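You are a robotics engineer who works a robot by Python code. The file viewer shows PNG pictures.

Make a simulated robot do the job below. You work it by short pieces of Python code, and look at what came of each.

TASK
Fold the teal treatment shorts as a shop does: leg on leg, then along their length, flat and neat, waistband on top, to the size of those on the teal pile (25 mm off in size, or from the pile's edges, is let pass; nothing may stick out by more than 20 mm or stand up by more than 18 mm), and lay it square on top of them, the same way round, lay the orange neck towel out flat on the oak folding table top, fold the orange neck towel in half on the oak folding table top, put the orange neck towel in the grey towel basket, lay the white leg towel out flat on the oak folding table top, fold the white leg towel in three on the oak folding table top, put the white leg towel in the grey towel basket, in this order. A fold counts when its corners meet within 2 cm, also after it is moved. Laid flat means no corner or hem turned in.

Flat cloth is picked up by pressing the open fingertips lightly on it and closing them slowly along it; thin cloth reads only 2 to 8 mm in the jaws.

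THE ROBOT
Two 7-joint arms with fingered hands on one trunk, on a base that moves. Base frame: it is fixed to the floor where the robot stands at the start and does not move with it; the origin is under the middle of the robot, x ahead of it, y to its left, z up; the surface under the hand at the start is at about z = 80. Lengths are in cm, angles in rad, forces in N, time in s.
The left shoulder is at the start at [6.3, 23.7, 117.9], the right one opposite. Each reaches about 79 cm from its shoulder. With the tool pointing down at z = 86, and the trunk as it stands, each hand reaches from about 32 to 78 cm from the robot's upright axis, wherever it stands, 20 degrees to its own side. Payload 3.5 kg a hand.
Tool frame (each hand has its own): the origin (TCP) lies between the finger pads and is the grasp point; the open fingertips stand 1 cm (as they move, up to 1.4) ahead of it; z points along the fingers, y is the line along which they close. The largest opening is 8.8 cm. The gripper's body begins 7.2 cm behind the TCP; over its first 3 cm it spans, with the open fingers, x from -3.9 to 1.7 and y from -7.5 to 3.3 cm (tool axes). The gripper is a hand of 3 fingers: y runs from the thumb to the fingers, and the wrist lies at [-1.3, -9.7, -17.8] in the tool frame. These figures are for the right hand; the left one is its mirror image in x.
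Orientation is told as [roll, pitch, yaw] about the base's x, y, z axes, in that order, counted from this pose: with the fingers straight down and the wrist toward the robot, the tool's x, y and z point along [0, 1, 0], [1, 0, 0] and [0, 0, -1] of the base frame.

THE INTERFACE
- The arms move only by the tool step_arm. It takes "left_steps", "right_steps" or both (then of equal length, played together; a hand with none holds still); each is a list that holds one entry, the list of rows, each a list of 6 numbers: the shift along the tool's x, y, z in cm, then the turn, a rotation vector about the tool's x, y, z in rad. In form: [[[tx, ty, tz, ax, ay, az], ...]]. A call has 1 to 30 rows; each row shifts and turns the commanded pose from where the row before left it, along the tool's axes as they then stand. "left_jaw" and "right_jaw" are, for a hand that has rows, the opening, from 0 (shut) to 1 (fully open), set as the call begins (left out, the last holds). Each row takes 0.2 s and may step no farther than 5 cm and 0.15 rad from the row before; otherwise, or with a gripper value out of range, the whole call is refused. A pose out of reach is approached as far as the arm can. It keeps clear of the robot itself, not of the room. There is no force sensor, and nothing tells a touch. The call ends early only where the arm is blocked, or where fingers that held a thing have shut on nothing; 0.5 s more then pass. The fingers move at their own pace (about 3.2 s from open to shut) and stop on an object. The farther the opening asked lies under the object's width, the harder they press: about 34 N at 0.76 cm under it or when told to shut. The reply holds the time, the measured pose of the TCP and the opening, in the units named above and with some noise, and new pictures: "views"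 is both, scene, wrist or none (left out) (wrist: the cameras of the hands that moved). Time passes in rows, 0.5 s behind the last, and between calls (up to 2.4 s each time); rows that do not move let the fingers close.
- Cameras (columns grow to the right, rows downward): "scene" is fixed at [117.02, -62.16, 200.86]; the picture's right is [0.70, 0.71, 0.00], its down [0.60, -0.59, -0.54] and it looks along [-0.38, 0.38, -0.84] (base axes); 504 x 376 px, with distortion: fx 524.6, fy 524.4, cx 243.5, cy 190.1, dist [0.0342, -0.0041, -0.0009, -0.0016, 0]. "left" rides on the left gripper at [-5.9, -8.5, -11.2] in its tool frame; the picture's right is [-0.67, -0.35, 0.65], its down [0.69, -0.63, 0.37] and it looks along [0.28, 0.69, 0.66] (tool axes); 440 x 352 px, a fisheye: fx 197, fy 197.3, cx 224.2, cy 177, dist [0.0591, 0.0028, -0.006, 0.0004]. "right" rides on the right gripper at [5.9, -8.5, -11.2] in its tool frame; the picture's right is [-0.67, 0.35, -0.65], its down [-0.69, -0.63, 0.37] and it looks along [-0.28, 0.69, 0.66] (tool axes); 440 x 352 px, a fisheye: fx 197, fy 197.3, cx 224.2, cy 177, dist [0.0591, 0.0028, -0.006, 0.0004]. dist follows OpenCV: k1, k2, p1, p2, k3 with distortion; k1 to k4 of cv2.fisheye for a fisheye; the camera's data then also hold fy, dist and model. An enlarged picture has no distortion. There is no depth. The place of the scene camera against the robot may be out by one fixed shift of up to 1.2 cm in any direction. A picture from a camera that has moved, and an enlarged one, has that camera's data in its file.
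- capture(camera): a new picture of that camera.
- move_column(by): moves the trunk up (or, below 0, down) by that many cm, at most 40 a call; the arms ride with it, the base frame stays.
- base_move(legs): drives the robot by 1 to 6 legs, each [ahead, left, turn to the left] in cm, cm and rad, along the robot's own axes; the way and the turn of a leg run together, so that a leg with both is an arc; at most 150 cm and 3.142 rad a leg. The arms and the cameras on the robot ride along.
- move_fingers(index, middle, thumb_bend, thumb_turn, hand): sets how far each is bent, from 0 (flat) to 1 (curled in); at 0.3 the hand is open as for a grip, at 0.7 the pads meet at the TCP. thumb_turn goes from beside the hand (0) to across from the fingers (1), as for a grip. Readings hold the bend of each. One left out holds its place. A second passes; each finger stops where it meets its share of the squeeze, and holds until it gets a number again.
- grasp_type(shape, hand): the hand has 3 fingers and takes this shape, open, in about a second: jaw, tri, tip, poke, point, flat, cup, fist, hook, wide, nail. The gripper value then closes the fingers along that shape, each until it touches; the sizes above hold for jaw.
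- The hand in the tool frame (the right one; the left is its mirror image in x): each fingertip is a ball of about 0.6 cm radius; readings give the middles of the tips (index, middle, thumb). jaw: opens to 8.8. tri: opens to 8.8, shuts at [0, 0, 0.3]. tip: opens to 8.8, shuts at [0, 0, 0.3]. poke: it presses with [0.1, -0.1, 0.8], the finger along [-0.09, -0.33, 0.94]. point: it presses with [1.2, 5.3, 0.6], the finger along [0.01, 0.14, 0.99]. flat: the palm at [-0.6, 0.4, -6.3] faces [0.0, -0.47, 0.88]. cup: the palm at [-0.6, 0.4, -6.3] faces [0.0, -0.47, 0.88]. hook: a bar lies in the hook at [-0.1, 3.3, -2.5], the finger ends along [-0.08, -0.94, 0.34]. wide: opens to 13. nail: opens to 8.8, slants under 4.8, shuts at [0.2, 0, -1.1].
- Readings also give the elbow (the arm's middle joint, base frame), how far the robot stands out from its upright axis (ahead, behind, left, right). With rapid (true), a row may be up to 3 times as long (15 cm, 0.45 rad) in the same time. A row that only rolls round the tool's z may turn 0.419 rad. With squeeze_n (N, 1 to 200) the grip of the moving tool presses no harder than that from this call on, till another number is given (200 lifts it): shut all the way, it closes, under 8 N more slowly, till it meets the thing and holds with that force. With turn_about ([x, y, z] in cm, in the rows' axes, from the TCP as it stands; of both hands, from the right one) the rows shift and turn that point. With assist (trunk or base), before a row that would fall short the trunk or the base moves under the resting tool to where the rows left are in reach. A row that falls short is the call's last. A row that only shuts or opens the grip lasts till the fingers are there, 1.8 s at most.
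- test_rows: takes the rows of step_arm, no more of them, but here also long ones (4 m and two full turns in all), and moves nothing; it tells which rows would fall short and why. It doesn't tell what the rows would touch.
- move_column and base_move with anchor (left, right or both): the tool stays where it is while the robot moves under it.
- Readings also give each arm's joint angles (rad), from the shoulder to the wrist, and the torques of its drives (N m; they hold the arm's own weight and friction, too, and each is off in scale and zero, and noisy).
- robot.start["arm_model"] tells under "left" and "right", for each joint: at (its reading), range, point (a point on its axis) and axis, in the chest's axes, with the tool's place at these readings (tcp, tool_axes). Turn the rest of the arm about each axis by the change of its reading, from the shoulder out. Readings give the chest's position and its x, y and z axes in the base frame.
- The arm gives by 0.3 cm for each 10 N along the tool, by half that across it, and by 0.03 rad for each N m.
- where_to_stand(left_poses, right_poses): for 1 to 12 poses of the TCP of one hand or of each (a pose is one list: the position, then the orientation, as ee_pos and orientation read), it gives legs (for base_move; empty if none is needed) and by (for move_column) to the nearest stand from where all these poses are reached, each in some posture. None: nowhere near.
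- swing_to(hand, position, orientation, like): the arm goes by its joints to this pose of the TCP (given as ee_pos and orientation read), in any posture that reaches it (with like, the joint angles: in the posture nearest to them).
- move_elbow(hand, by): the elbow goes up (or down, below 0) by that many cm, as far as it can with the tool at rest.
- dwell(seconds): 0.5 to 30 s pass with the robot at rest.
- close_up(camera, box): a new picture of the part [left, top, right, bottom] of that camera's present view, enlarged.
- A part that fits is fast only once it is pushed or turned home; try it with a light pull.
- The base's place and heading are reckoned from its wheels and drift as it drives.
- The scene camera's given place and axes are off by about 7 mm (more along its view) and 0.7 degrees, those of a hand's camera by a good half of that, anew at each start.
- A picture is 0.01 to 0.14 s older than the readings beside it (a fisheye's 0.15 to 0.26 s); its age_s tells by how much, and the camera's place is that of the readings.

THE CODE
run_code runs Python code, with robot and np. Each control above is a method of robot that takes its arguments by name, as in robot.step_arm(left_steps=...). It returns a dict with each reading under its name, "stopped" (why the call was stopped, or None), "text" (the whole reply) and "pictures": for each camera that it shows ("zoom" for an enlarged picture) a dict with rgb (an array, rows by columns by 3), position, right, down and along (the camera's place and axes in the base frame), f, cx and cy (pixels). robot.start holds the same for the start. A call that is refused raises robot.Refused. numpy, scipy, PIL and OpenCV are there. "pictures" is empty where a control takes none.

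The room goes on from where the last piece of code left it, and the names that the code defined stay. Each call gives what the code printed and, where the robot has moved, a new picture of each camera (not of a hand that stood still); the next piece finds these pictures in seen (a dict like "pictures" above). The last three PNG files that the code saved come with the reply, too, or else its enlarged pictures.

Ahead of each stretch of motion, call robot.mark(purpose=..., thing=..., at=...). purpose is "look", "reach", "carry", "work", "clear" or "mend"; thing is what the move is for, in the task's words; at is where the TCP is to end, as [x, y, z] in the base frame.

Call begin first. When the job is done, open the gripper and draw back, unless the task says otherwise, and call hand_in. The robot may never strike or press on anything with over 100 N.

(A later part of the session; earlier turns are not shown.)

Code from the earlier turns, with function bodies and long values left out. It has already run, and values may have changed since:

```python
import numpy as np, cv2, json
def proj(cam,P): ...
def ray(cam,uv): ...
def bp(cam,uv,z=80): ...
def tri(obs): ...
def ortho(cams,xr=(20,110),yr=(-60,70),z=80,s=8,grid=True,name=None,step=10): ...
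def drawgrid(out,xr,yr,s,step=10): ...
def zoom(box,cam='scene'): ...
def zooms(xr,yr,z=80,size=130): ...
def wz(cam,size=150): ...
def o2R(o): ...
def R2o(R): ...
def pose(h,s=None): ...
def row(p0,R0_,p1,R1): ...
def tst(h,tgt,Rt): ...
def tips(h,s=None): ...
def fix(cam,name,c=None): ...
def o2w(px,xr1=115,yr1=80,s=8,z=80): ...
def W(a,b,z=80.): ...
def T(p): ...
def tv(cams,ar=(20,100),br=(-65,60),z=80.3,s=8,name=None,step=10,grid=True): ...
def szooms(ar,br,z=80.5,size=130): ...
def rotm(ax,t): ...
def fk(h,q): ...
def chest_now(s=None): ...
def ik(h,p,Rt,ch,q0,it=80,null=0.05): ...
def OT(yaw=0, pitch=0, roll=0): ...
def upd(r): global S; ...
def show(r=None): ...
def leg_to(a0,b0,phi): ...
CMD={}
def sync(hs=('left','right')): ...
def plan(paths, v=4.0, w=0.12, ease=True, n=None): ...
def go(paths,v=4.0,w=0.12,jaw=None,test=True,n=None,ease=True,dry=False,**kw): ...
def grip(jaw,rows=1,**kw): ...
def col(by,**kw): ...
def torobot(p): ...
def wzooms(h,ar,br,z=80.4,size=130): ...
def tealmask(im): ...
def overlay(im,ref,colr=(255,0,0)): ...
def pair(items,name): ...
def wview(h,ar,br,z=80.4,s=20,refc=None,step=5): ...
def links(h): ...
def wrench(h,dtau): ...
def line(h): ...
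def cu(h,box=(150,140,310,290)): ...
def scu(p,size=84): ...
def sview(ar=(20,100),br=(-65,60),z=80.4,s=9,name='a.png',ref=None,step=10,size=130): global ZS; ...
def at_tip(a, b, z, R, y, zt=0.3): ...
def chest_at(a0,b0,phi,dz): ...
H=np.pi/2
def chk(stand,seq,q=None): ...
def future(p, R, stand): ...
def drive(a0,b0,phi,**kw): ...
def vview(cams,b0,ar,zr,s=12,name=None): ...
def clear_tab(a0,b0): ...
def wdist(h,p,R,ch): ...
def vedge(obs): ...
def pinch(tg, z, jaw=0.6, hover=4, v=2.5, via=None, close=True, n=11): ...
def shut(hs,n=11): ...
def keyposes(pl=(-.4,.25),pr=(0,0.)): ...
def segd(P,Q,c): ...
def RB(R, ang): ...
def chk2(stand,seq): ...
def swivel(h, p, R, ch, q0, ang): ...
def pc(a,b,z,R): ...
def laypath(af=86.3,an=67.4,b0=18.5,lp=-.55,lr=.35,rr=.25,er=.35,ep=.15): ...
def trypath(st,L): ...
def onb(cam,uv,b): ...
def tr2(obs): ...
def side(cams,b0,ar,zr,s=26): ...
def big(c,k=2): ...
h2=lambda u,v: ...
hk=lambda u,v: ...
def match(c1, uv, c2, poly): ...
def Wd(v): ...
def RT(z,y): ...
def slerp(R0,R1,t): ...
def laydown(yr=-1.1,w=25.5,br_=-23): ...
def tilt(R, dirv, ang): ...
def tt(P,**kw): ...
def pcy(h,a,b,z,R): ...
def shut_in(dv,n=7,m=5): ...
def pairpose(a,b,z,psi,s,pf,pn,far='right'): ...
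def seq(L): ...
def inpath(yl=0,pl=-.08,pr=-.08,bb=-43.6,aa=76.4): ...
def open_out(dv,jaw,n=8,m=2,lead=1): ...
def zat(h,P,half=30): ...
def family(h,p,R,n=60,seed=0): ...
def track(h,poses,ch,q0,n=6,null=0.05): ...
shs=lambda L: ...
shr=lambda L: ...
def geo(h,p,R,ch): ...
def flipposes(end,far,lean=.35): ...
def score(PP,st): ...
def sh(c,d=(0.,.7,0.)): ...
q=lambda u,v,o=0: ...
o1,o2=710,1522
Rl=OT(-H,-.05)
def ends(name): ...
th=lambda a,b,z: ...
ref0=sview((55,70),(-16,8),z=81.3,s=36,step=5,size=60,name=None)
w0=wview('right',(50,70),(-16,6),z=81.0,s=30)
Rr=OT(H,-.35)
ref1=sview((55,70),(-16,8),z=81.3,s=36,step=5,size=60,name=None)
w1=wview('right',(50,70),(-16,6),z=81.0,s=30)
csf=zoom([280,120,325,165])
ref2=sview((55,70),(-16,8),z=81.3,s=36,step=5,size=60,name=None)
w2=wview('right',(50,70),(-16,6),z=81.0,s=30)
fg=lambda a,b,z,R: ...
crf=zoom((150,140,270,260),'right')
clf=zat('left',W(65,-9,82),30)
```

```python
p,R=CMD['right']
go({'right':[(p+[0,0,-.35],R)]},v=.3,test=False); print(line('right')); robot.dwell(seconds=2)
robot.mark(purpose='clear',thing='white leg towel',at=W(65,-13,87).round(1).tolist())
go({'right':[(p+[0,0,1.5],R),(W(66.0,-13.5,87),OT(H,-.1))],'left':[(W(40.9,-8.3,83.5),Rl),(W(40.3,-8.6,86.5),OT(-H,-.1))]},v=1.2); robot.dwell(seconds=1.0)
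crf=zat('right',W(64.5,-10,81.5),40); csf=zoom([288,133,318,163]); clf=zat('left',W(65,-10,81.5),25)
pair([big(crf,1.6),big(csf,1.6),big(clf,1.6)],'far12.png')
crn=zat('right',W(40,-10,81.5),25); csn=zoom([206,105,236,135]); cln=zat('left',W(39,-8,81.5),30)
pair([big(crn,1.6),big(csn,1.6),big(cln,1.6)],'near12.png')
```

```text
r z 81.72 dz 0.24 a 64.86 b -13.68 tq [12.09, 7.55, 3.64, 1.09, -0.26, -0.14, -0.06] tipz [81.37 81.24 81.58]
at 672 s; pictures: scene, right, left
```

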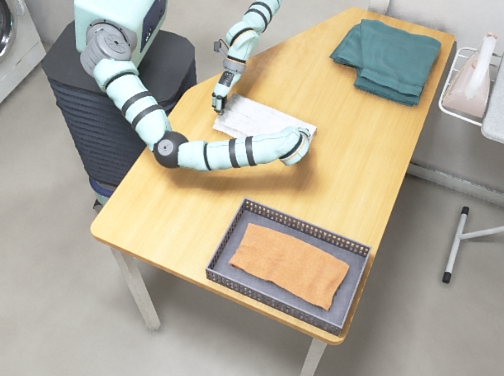

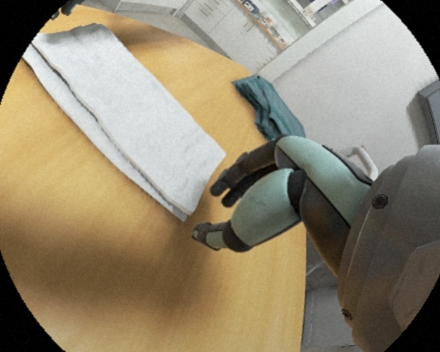

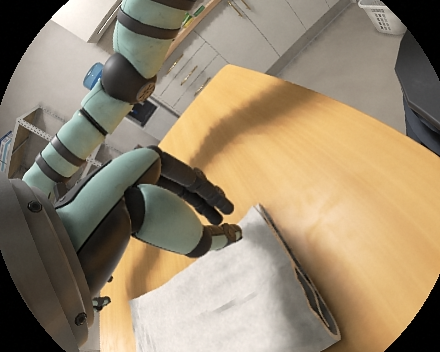

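View /workdir/runs/start0/far12.png

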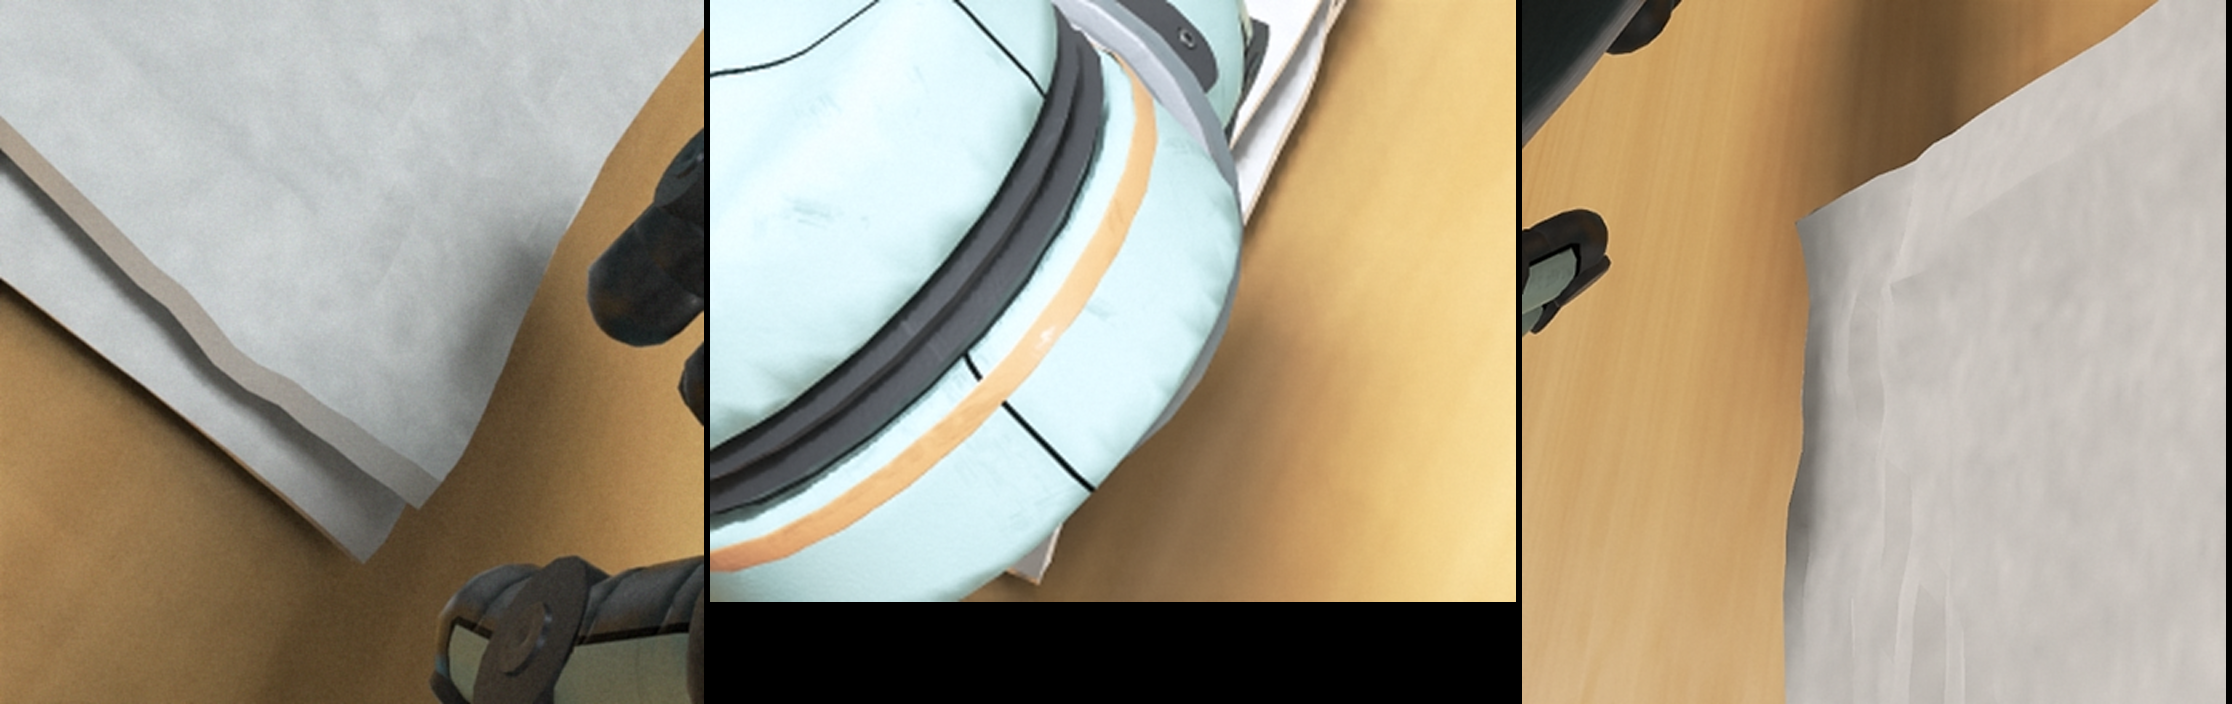

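View /workdir/runs/start0/near12.png

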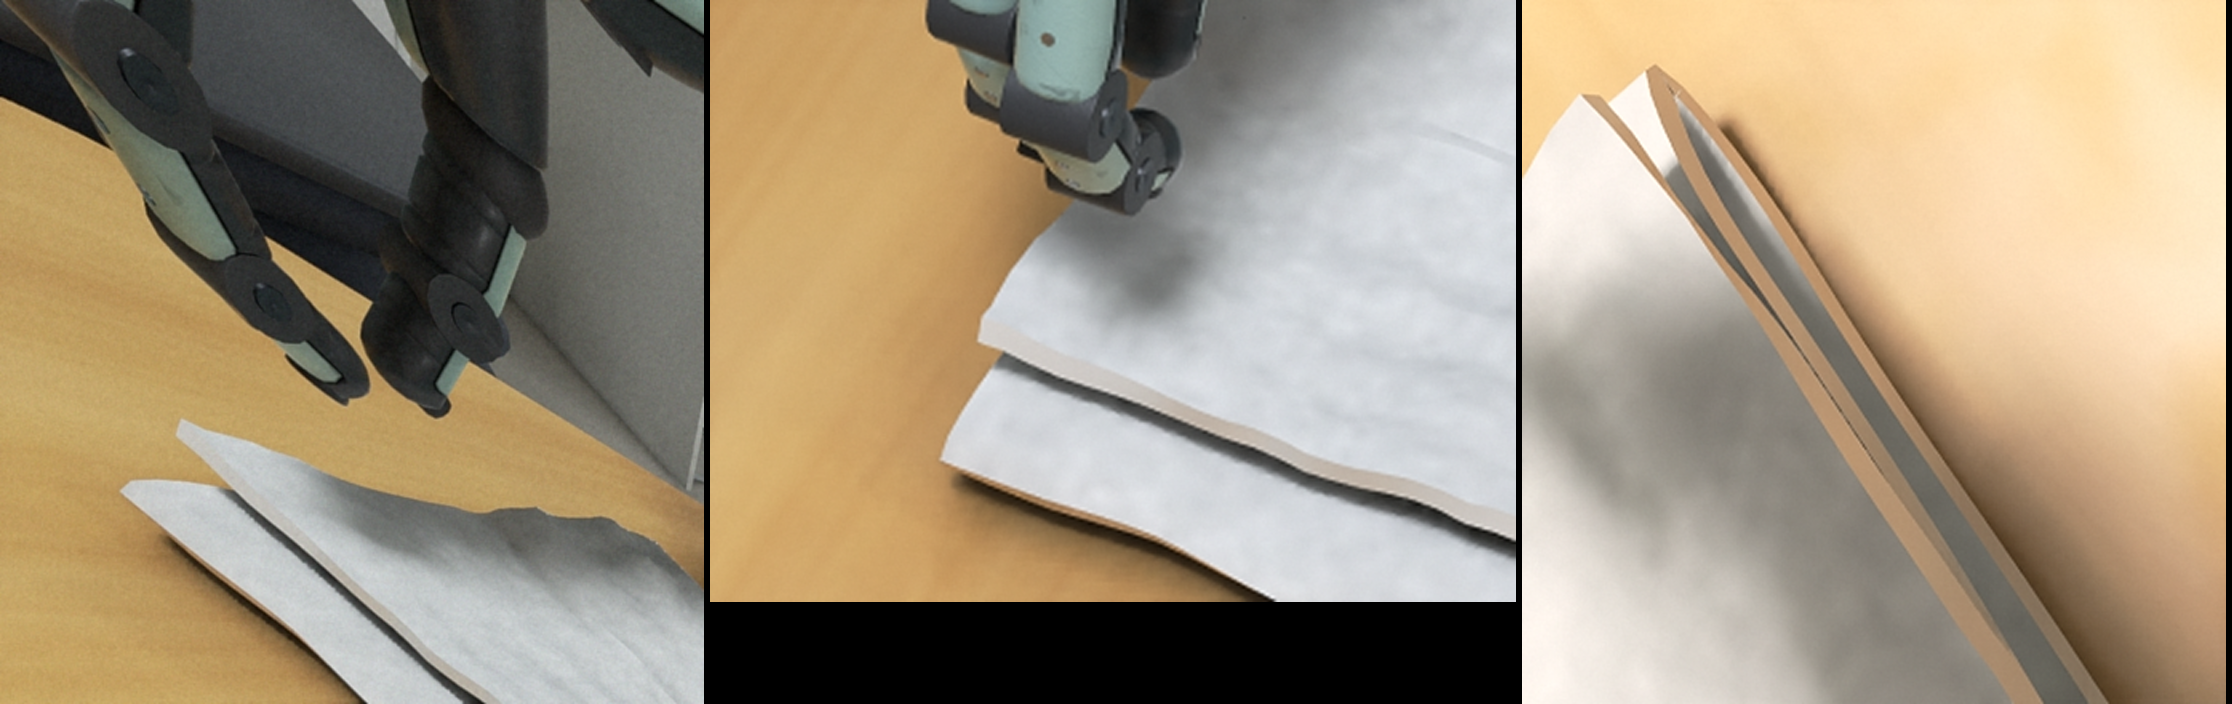

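```python
def dist(A,B):
    a=tri(A)[0]; b=tri(B)[0]; return T(a).round(1),T(b).round(1),(T(a)-T(b)).round(2),np.linalg.norm(a-b).round(2)
print('far B r+l',tr2([(crf,q(431,494)),(clf,q(1798,221,o2))]))
print('far fold r+s',tr2([(crf,q(364,561)),(sh(csf),q(1041,583,o1))]))
for z in (81.6,82,82.4): print(z,T(bp(crf,q(431,494),z)).round(1))
for z in (80.6,80.9,81.2): print('f',z,T(bp(crf,q(364,561),z)).round(1))
Bn=[(crn,q(180,427)),(sh(csn),q(979,331,o1)),(cln,q(1589,96,o2))]; Fn=[(crn,q(123,489)),(sh(csn),q(943,458,o1)),(cln,q(1654,70,o2))]
print('near',dist(Bn,Fn)); print(dist(Bn[:2],Fn[:2])); print(dist(Bn[1:],Fn[1:])); print(dist(Bn[::2],Fn[::2]))
pair([wview('right',(36,70),(-16,6),z=81.4,s=22),wview('left',(34,50),(-16,6),z=81.4,s=30)],'w12.png')
```

```text
far B r+l (array([ 66. , -11.9,  83.2]), (array([0.68, 0.68]),))
far fold r+s (array([ 66.1, -12. ,  80.8]), (array([0.09, 0.09]),))
81.6 [ 66.1 -11.4  81.6]
82 [ 66.  -11.7  82. ]
82.4 [ 65.8 -12.   82.4]
f 80.6 [ 66.2 -12.   80.6]
f 80.9 [ 66.  -12.2  80.9]
f 81.2 [ 65.9 -12.4  81.2]
near (array([ 39.2, -11. ,  82.9]), array([ 39.1, -12.1,  81.2]), array([0.09, 1.11, 1.68]), np.float64(2.02))
(array([ 38.3, -10.6,  82.2]), array([ 38.3, -11.8,  80.6]), array([0.02, 1.2 , 1.63]), np.float64(2.02))
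(array([ 39.2, -10.7,  83.2]), array([ 39.1, -11.8,  81.4]), array([0.08, 1.12, 1.72]), np.float64(2.05))
(array([ 39.7, -11.2,  82.7]), array([ 39.6, -12.3,  81. ]), array([0.12, 1.07, 1.67]), np.float64(1.99))
at 672 s; pictures: w12.png
```

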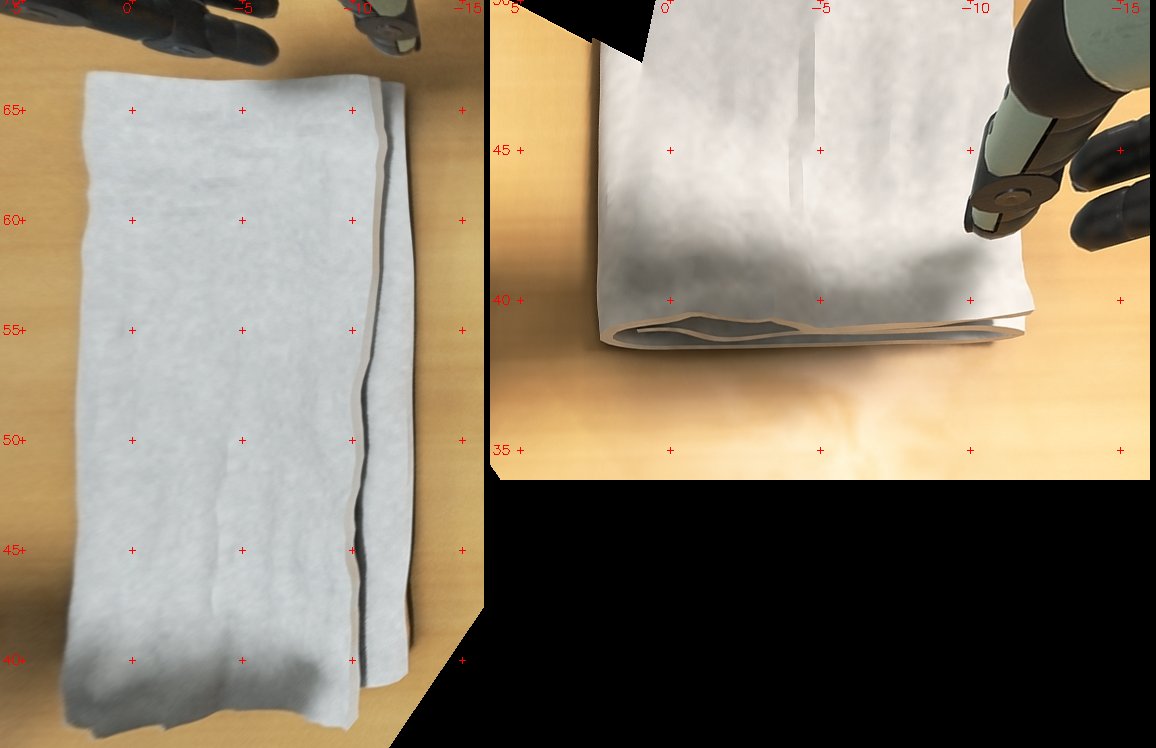

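```python
robot.mark(purpose='mend',thing='white leg towel',at=W(40.4,-9.6,82.7).round(1).tolist())
Rl=OT(-H,0)
go({'left':[(W(40.4,-9.7,84.3),Rl),(W(40.4,-9.8,82.72),Rl)]},n=8,jaw={'left':.42},test=False); print(line('left'),[T(t).round(1) for t in tips('left')])
robot.dwell(seconds=.5)
crn=zat('right',W(40,-10,82),22); csn=zoom([204,103,238,137]); cln=zoom((150,160,270,280),'left')
pair([big(crn,1.6),big(csn,1.6),big(cln,1.6)],'near13.png')
```

```text
l z 82.71 dz -0.01 a 40.38 b -9.85 tq [12.17, 1.9, 6.3, 1.93, -0.08, 0.21, 0.15] tipz [82.38 82.39 82.38] [array([ 39.9, -12.2,  82.4]), array([ 41.3, -12.2,  82.4]), array([40.4, -7.4, 82.4])]
at 674 s; pictures: scene, left
```

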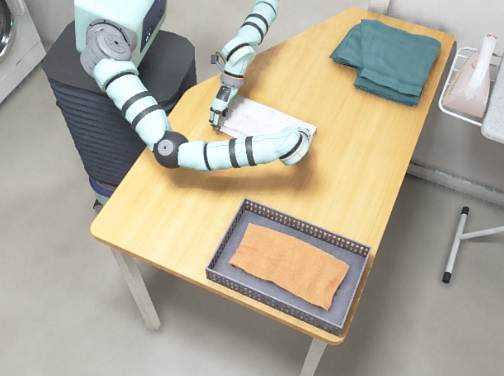

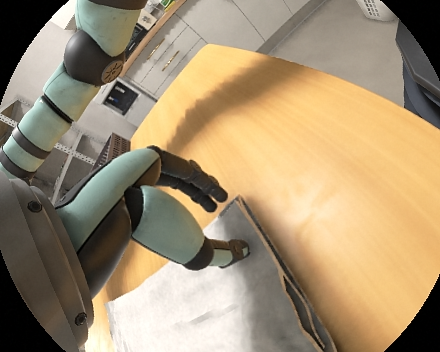

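View /workdir/runs/start0/near13.png

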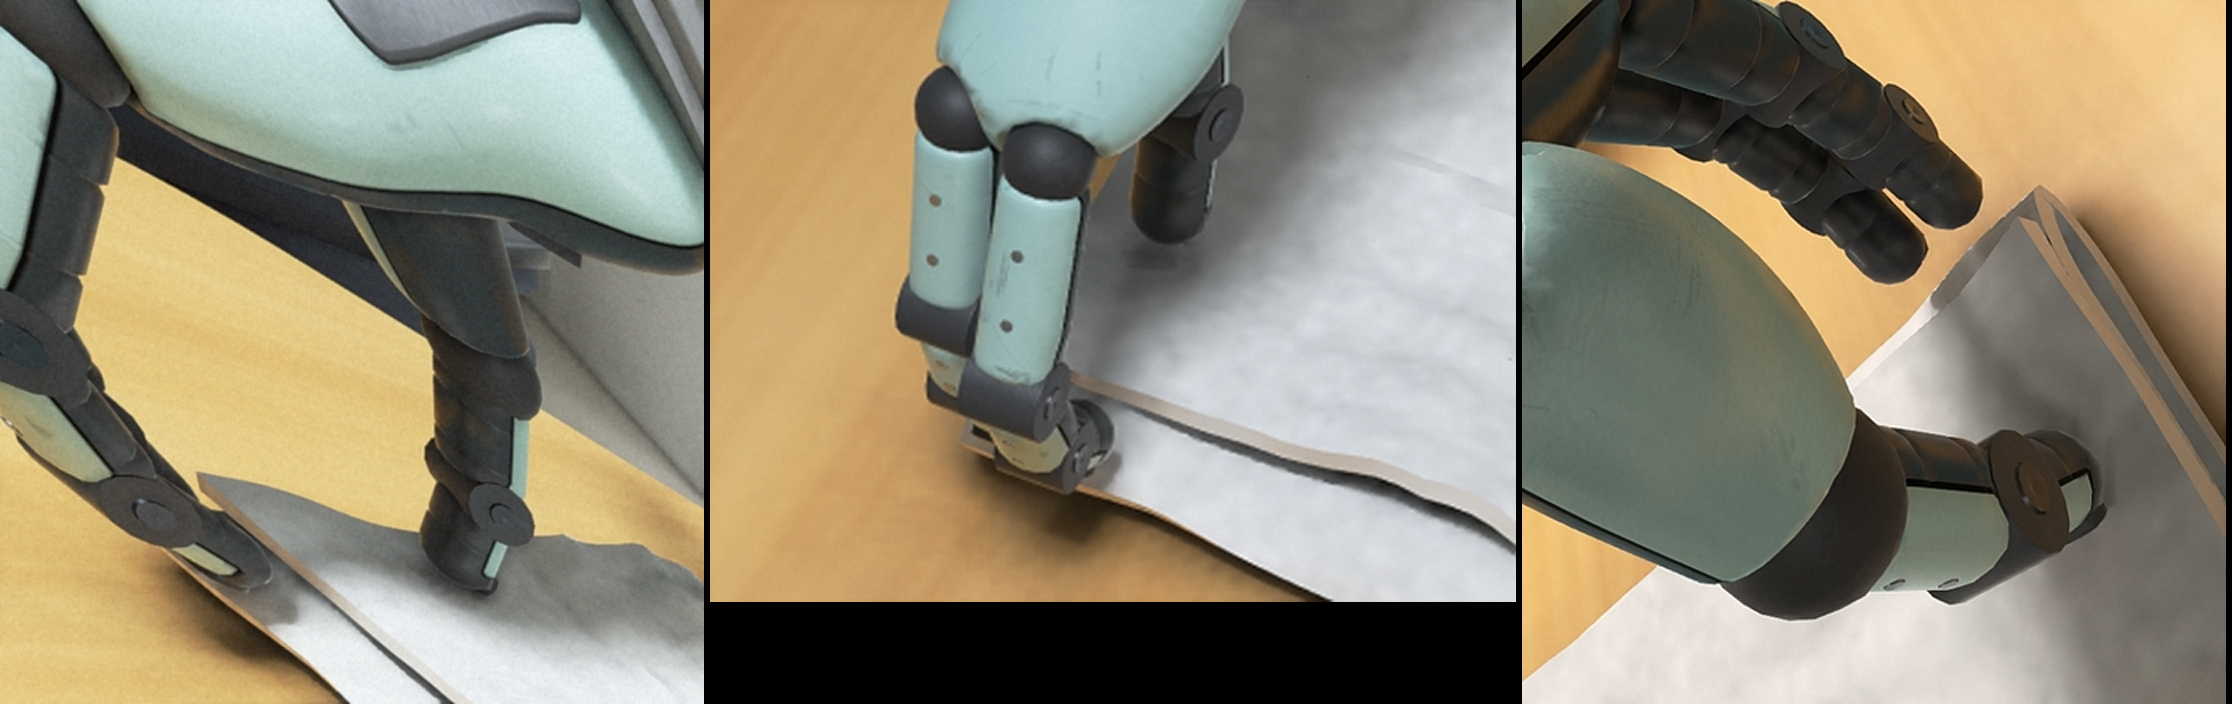

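```python
k=1.6
M=[(crn,q(232,553)),(sh(csn),q(1078,433,o1)),(cln,q(1888,243,o2))]
print('middle ball true',T(tips('left')[1]).round(2),tr2(M),tr2(M[:2]),tr2(M[1:]),tr2(M[::2]))
Th=[(crn,q(458,548)),(sh(csn),q(1170,205,o1)),(cln,q(2060,475,o2))]
print('thumb ball true',T(tips('left')[2]).round(2),tr2(Th),tr2(Th[:2]),tr2(Th[1:]),tr2(Th[::2]))
print('corner r+l',tr2([(crn,q(198,480)),(cln,q(2026,216,o2))]))
hemr=[(198,480),(240,520),(300,572),(380,640),(450,700)]
for uv in [(2000,228),(1970,265),(1940,300),(1900,340)]:
    print(match(cln,(uv[0]-o2,uv[1]),crn,hemr))
k=2.4
```

```text
middle ball true [ 41.3  -12.2   82.39] (array([ 41.4, -12.2,  82.7]), (array([0.4 , 0.58, 0.56]),)) (array([ 40.4, -11.7,  81.7]), (array([0.26, 0.26]),)) (array([ 41.3, -11.9,  83. ]), (array([0.5, 0.5]),)) (array([ 41.9, -12.4,  82.5]), (array([0.29, 0.29]),))
thumb ball true [40.38 -7.38 82.38] (array([40.3, -7.2, 82.7]), (array([0.41, 0.36, 0.54]),)) (array([39.7, -6.9, 82.2]), (array([0.2, 0.2]),)) (array([40.3, -7. , 83. ]), (array([0.39, 0.39]),)) (array([40.6, -7.3, 82.6]), (array([0.41, 0.41]),))
corner r+l (array([ 39.6, -11.2,  82.1]), (array([0.35, 0.35]),))
(np.float64(0.0), array([ 40.4, -11.2,  81.8]), array([269., 545.]))
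(np.float64(0.01), array([ 41.2, -11.1,  81.8]), array([311., 581.]))
(np.float64(0.01), array([ 42. , -11.1,  81.7]), array([352., 617.]))
(np.float64(0.0), array([ 43. , -11. ,  81.7]), array([399., 657.]))
at 674 s; pictures: none, as the robot has not moved
```

```python
Rl=OT(-H,.17)
fl=lambda a,b,z,R=None: at_tip(a,b,z,Rl if R is None else R,2.35,.32)
P={'left':[fl(40.3,-12.15,82.2)]}
t=tt(P,v=.5,w=.05); print(t, np.round(geo('left',*P['left'][0],chest_now()),1))
if not t:
    go(P,v=.5,w=.05); print(line('left'),[T(t).round(1) for t in tips('left')]); show()
    robot.dwell(seconds=.5)
    crn=zat('right',W(40,-10,82),22); csn=zoom([204,103,238,137]); cln=zoom((150,160,270,280),'left')
    pair([big(crn,1.6),big(csn,1.6),big(cln,1.6)],'near14.png')
```

```text
[] [45.3 48.6]
l z 82.92 dz 0.01 a 40.24 b -9.98 tq [13.02, 2.22, 5.96, 0.83, -0.03, 0.01, 0.15] tipz [82.18 82.2  83.03] [array([ 39.7, -12.3,  82.2]), array([ 41.2, -12.2,  82.2]), array([40.2, -7.5, 83. ])]
left T [40.24 -9.98 82.92] rpy [ 0.     0.175 -1.571] w 3.57 q [1.71, 0.27, -1.31, 1.63, 1.81, -1.27, 0.32] elb [ 37.  25. 103.]
right T [ 66.05 -13.62  87.03] rpy [ 0.    -0.099  1.569] w 2.7 q [1.2, 0.9, -0.48, 1.14, 2.29, -1.78, -0.52] elb [ 40. -34.  98.]
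t 675.5 base [0.6 0.2] 9.2 chest [4.58, 2.67, 106.34] pitch 0.254 travel [-14.6, 30.8] stopped None
at 676 s; pictures: scene, left
```

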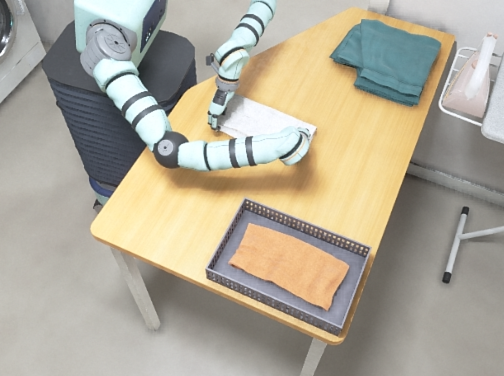

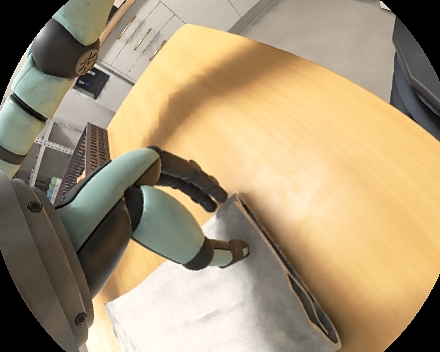

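View /workdir/runs/start0/near14.png

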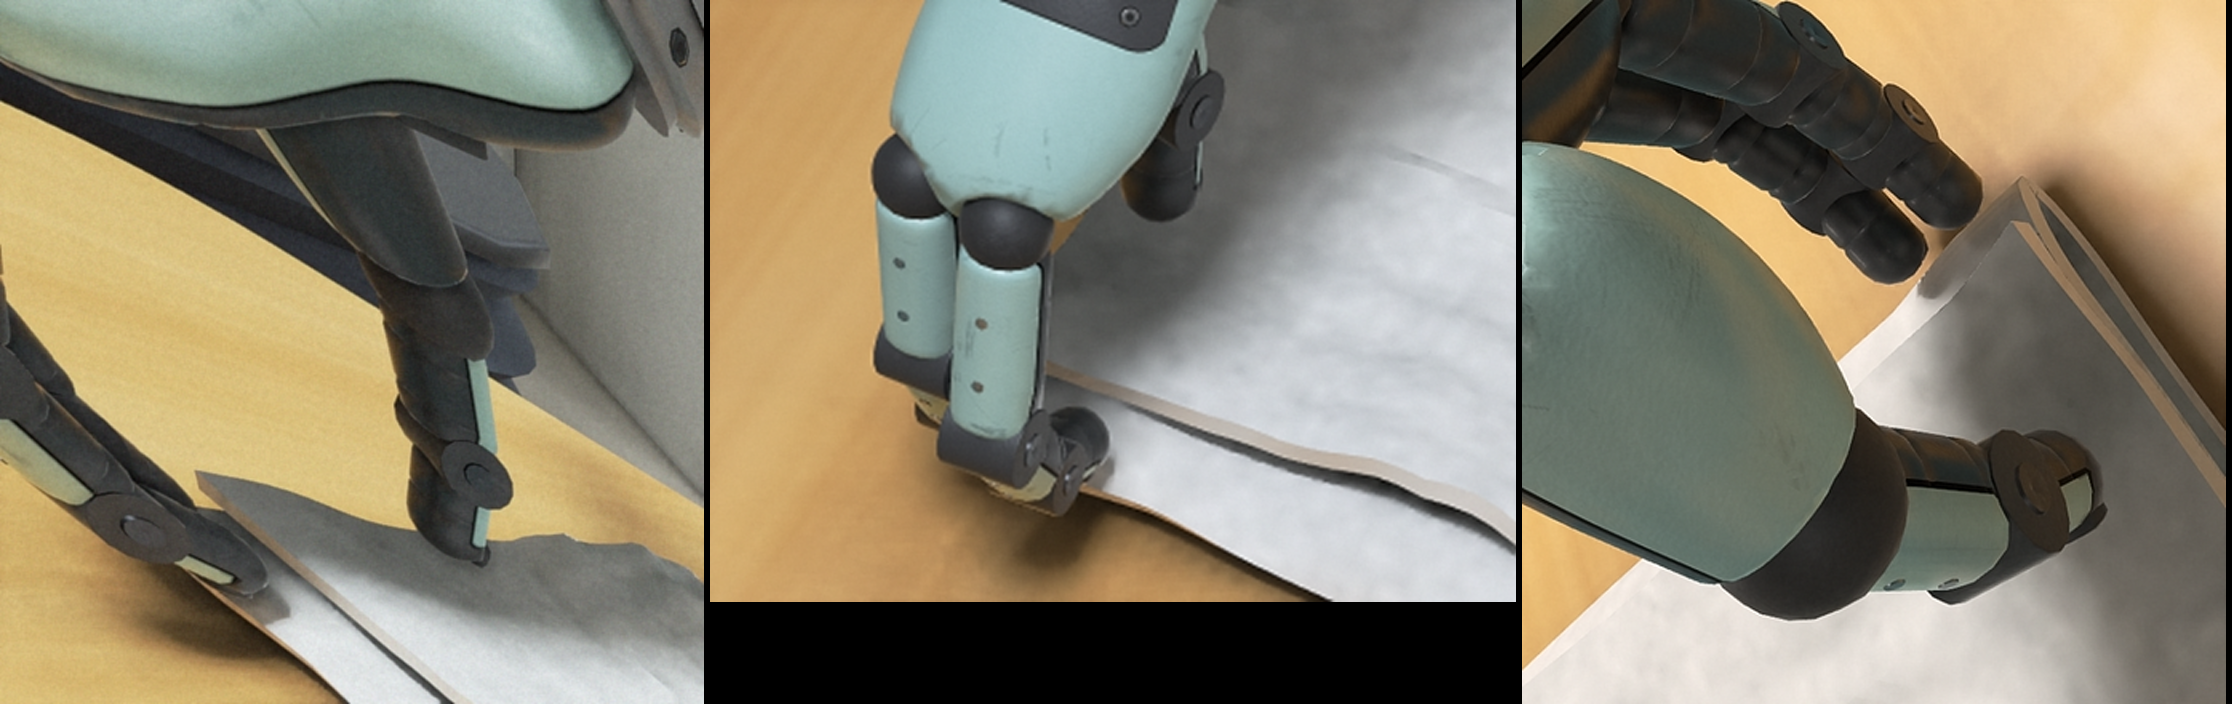

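```python
k=1.6
for X in [(39.7,-11.2,82.7),(38.3,-10.6,82.2),(38.3,-11.8,80.6)]: print(X,(np.array(proj(crn,W(*X)[None]))*1.6).round(),(np.array(proj(sh(csn),W(*X)[None]))*1.6+[o1,0]).round())
print('corner r+l',tr2([(crn,q(198,479)),(cln,q(2018,221,o2))]))
for z in (80.6,80.9,81.2): print('apex l',z,T(bp(cln,q(2024,180,o2),z)).round(2))
for z in (81.8,82.1,82.4,82.7): print('corner l',z,T(bp(cln,q(2018,221,o2),z)).round(2),' r',T(bp(crn,q(198,479),z)).round(2))
print(T(np.array(cln['position'])).round(1),T(np.array(crn['position'])).round(1))
for i,t in enumerate(tips('left')): print(i,T(t).round(2),(np.array(proj(cln,t[None]))*1.6+[o2,0]).round(),(np.array(proj(crn,t[None]))*1.6).round(),(np.array(proj(sh(csn),t[None]))*1.6+[o1,0]).round())
k=2.4
```

```text
(39.7, -11.2, 82.7) [[226. 474.]] [[1043.  376.]]
(38.3, -10.6, 82.2) [[203. 445.]] [[986. 342.]]
(38.3, -11.8, 80.6) [[143. 507.]] [[957. 455.]]
corner r+l (array([ 39.6, -11.1,  82.2]), (array([0.38, 0.38]),))
apex l 80.6 [ 39.9  -12.16  80.6 ]
apex l 80.9 [ 39.79 -11.99  80.9 ]
apex l 81.2 [ 39.68 -11.81  81.2 ]
corner l 81.8 [ 39.93 -11.    81.8 ]  r [ 38.78 -11.11  81.8 ]
corner l 82.1 [ 39.81 -10.83  82.1 ]  r [ 39.2  -11.35  82.1 ]
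corner l 82.4 [ 39.69 -10.67  82.4 ]  r [ 39.61 -11.58  82.4 ]
corner l 82.7 [ 39.57 -10.5   82.7 ]  r [ 40.02 -11.82  82.7 ]
[34.4 -3.4 95.5] [ 60.1 -23.2  97.3]
0 [ 39.73 -12.28  82.18] [[1975.  150.]] [[155. 485.]] [[1016.  443.]]
1 [ 41.16 -12.24  82.2 ] [[1918.  209.]] [[236. 552.]] [[1094.  470.]]
2 [40.24 -7.49 83.03] [[2081.  422.]] [[459. 529.]] [[1174.  219.]]
at 676 s; pictures: none, as the robot has not moved
```

```python
k=1.6
cq=lambda u,v:q(u+28,v-38,o2)
print('corner',tr2([(crn,q(198,475)),(cln,cq(2018,221))]))
hemr=[(198,475),(240,516),(300,568),(380,636),(450,696)]
for uv in [(1990,238),(1965,272),(1935,305),(1895,347)]:
    print(match(cln,(uv[0]+28-o2,uv[1]-38),crn,hemr))
foldr=[(143,503),(190,570),(240,612),(300,662),(345,700)]
for uv in [(2022,180),(1990,205),(1950,245),(1915,290),(1880,325)]:
    print('fold',match(cln,(uv[0]+28-o2,uv[1]-38),crn,foldr))
k=2.4
```

```text
corner (array([ 39.1, -11.1,  82. ]), (array([0.11, 0.11]),))
(np.float64(0.0), array([ 39.7, -11.2,  81.9]), array([236., 512.]))
(np.float64(0.0), array([ 40.4, -11.1,  81.8]), array([277., 548.]))
(np.float64(0.0), array([ 41.2, -11.1,  81.8]), array([317., 582.]))
(np.float64(0.0), array([ 42.2, -11. ,  81.8]), array([366., 624.]))
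fold (np.float64(0.0), array([ 39. , -12.1,  81. ]), array([149., 512.]))
fold (np.float64(0.0), array([ 39.8, -12.3,  80.8]), array([180., 556.]))
fold (np.float64(0.0), array([ 40.9, -12.3,  80.7]), array([233., 606.]))
fold (np.float64(0.0), array([ 42. , -12.3,  80.6]), array([294., 657.]))
fold (np.float64(0.0), array([ 43. , -12.3,  80.6]), array([339., 695.]))
at 676 s; pictures: none, as the robot has not moved
```

```python
robot.mark(purpose='work',thing='white leg towel',at=W(40.0,-8.4,82).round(1).tolist())
Rl=OT(-H,.1)
go({'left':[fl(40.15,-11.8,82.85),fl(40.0,-10.7,82.85),fl(40.0,-10.65,82.0),fl(40.0,-10.7,81.05)]},v=.5,w=.05,test=False); print(line('left'),[T(t).round(1) for t in tips('left')])
robot.dwell(seconds=2.5)
cln=zoom((150,160,270,280),'left'); crn=zat('right',W(40,-10,82),22)
pair([big(crn,1.6),big(cln,1.6)],'near15.png')
```

```text
l z 81.89 dz 0.29 a 39.96 b -8.48 tq [9.79, 0.9, 2.96, 0.8, 0.04, -0.44, 0.11] tipz [81.3  81.28 81.81] [array([ 39.4, -10.8,  81.3]), array([ 40.9, -10.8,  81.3]), array([40. , -6. , 81.8])]
at 681 s; pictures: scene, left, near15.png
```

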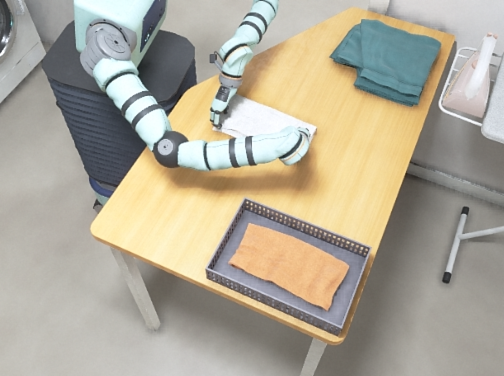

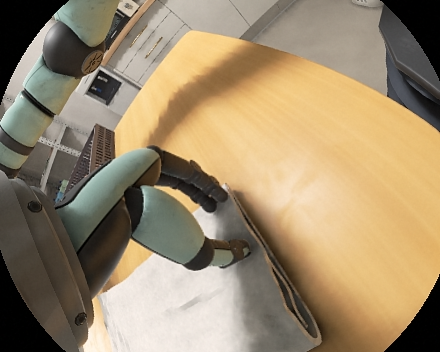

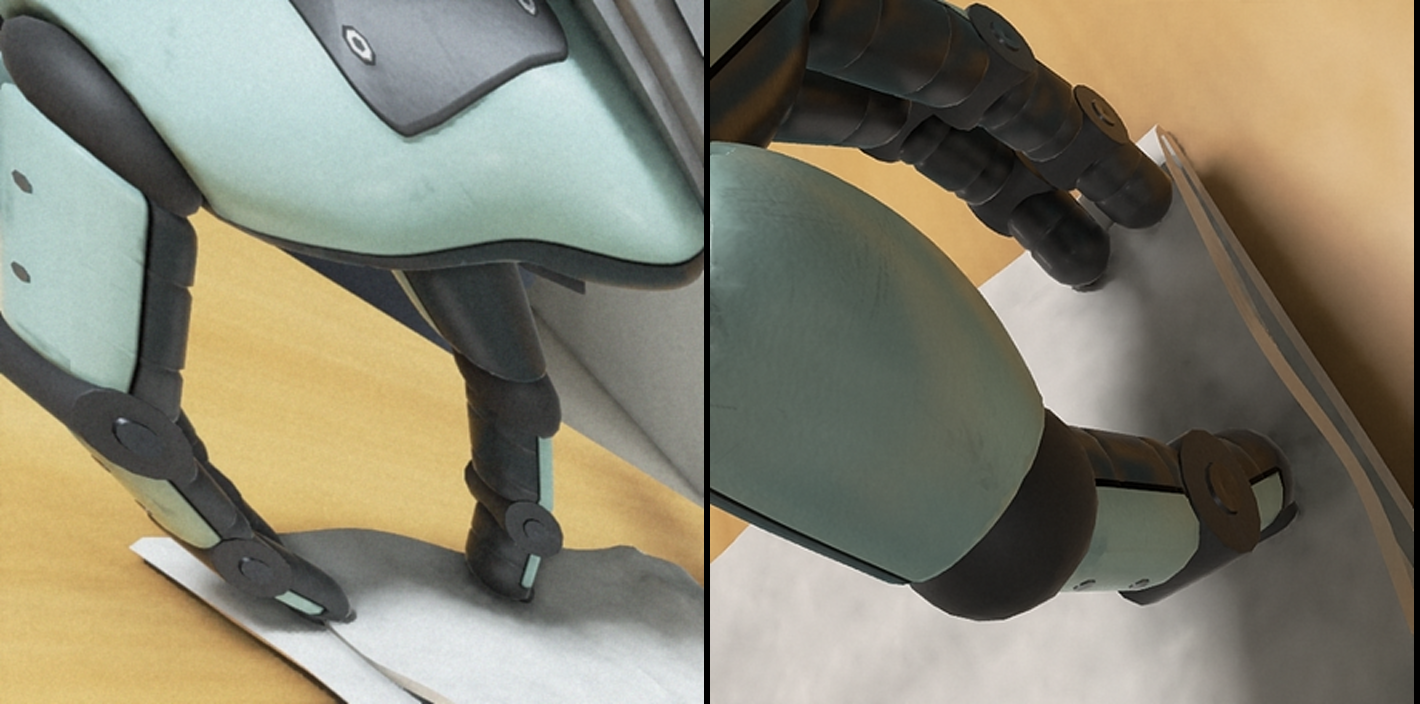

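```python
robot.mark(purpose='clear',thing='white leg towel',at=W(40.5,-5,88).round(1).tolist())
p,R=CMD['left']
go({'left':[(p+[0,0,2.2],R),(W(40.3,-6.5,87.5),OT(-H,0))]},v=1.2); robot.dwell(seconds=1.5)
crn=zat('right',W(40,-10,82),22); csn=zoom([206,105,236,135]); cln=zat('left',W(39,-9,81.5),25)
pair([big(crn,1.6),big(csn,1.6),big(cln,1.6)],'near16.png')
crf=zat('right',W(64.5,-10,81.5),40); clf=zat('left',W(65,-10,81.5),25)
pair([big(crf,1.6),big(clf,1.6)],'far16.png')
```

```text
at 684 s; pictures: scene, left, far16.png
```

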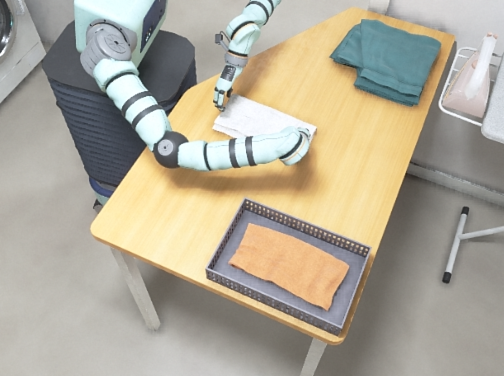

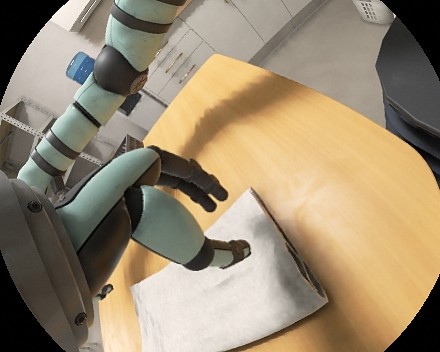

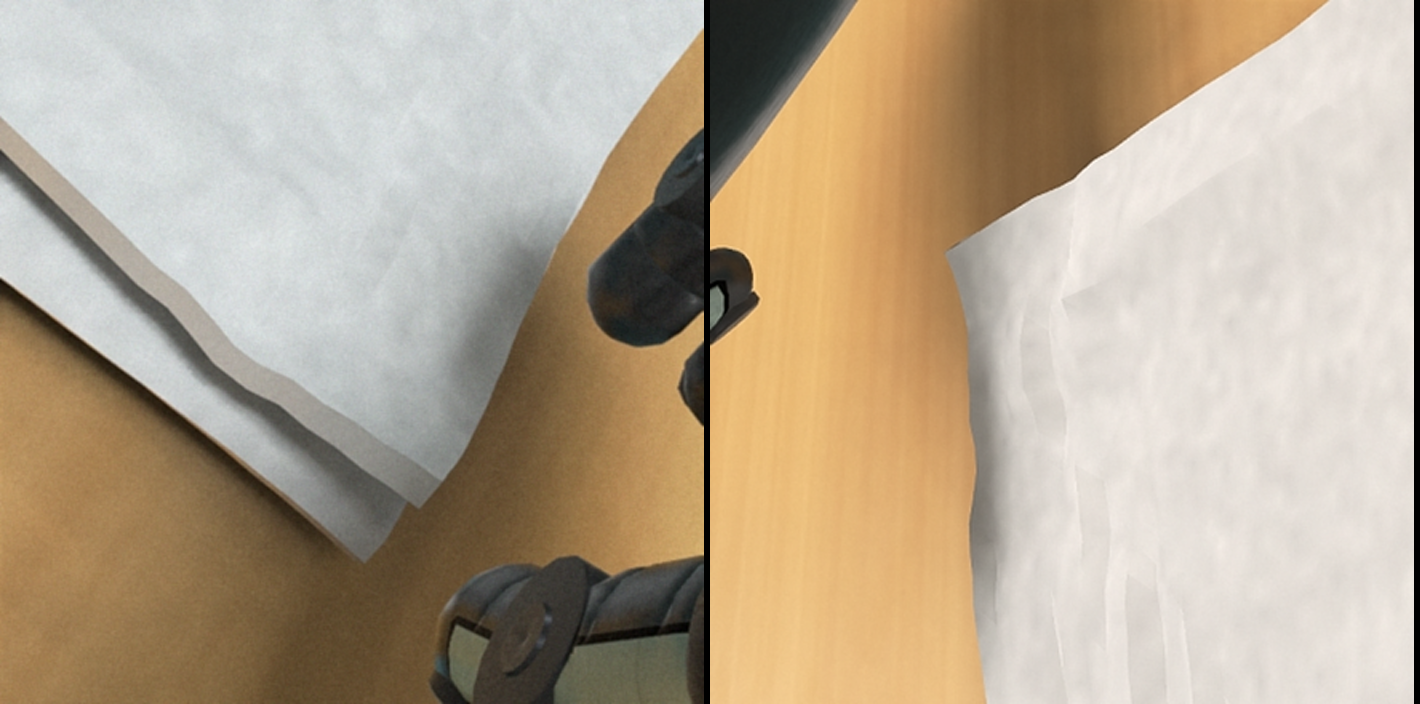

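View /workdir/runs/start0/near16.png

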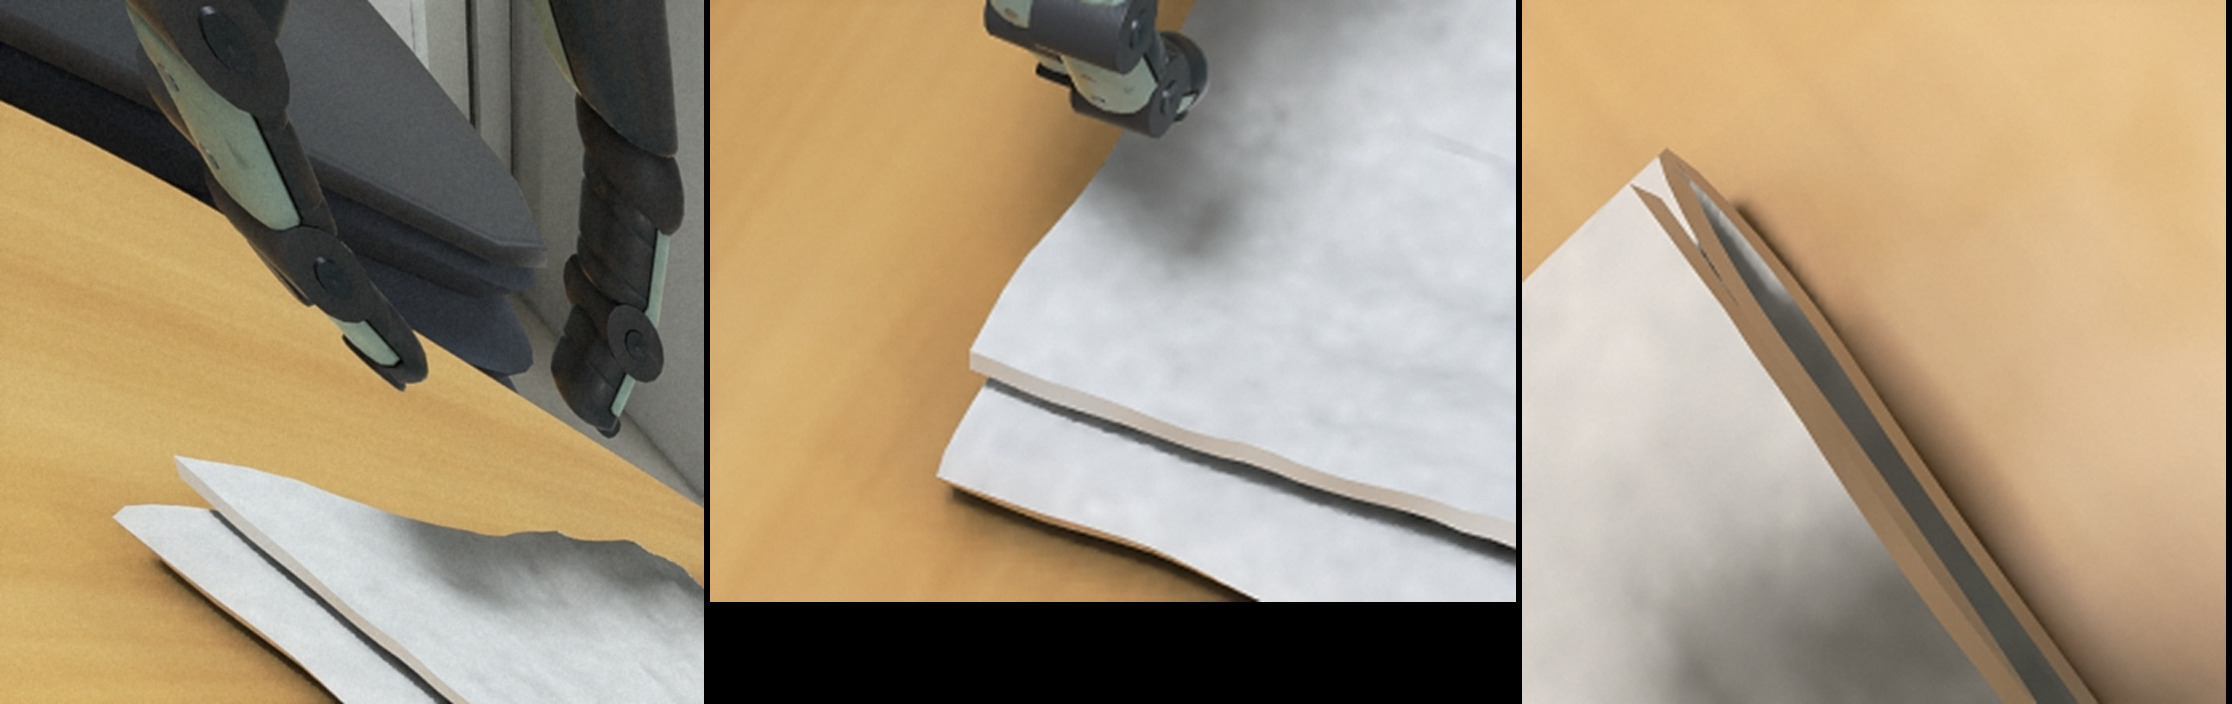

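```python
Bn=[(crn,q(178,464)),(sh(csn),q(970,358,o1)),(cln,q(1638,186,o2))]; Fn=[(crn,q(115,516)),(sh(csn),q(938,474,o1)),(cln,q(1665,152,o2))]
print('near',dist(Bn,Fn)); print(dist(Bn[:2],Fn[:2])); print(dist(Bn[1:],Fn[1:])); print(dist(Bn[::2],Fn[::2]))
print('far B r+l',tr2([(crf,q(431,494)),(clf,q(947,252,o1))]))
# calibrate the left camera on the right fingertips
for i,t in enumerate(tips('right')): print(i,T(t).round(2),(np.array(proj(clf,t[None]))*1.6+[o1,0]).round(),(np.array(proj(crf,t[None]))*1.6).round())
```

```text
near (array([ 39.2, -11.2,  82.5]), array([ 39.2, -12.4,  81.1]), array([-0.04,  1.16,  1.33]), np.float64(1.77))
(array([ 38.3, -10.8,  81.7]), array([ 38.3, -12. ,  80.4]), array([-0.08,  1.24,  1.29]), np.float64(1.79))
(array([ 39.1, -11. ,  82.8]), array([ 39.2, -12.1,  81.4]), array([-0.04,  1.15,  1.36]), np.float64(1.79))
(array([ 39.6, -11.4,  82.3]), array([ 39.6, -12.5,  80.9]), array([-0.03,  1.13,  1.32]), np.float64(1.73))
far B r+l (array([ 66. , -11.9,  83.3]), (array([0.71, 0.71]),))
0 [ 65.61 -11.55  86.85] [[767. 238.]] [[689. 316.]]
1 [ 66.93 -11.69  86.94] [[723. 270.]] [[776. 406.]]
2 [ 66.1  -15.6   86.56] [[799.   2.]] [[567. 677.]]
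at 684 s; pictures: none, as the robot has not moved
```

```python
print('far B',tr2([(crf,q(431+40,494+21)),(clf,q(947+42,252-34,o1))]))
for z in (80.4,80.7,81.0): print('f',z,T(bp(crf,q(364+38,561+20),z)).round(2))
```

```text
far B (array([ 66.3, -12.1,  82.9]), (array([0.16, 0.16]),))
f 80.4 [ 66.81 -11.75  80.4 ]
f 80.7 [ 66.69 -11.96  80.7 ]
f 81.0 [ 66.57 -12.16  81.  ]
at 684 s; pictures: none, as the robot has not moved
```

```python
robot.mark(purpose='work',thing='white leg towel',at=W(64.9,-11,82).round(1).tolist())
R8=OT(H,.08)
go({'right':[fg(65.2,-9.9,84.5,OT(H,0)),fg(64.9,-9.6,82.6,R8),fg(64.9,-9.6,81.15,R8)]},v=1.0,w=.07,test=False); print(line('right'),[T(t).round(1) for t in tips('right')])
robot.dwell(seconds=2.5)
c1=zoom((150,140,270,260),'right')
robot.mark(purpose='clear',thing='white leg towel',at=W(65,-12,88).round(1).tolist())
p,R=CMD['right']
go({'right':[(p+[0,0,2],R),(W(65.3,-11.8,87),OT(H,-.03))]},v=1.2); robot.dwell(seconds=1.0)
crf=zat('right',W(64.5,-10,81.5),40); clf=zat('left',W(65,-10,81.5),25)
pair([big(c1,1.6),big(crf,1.6),big(clf,1.6)],'far17.png')
```

```text
r z 81.87 dz 0.24 a 64.89 b -11.51 tq [11.01, 6.14, 2.62, 0.91, -0.22, -0.42, 0.02] tipz [81.45 81.38 81.74] [array([64.4, -9.6, 81.4]), array([65.7, -9.8, 81.4]), array([ 64.9, -13.6,  81.7])]
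at 691 s; pictures: scene, right
```

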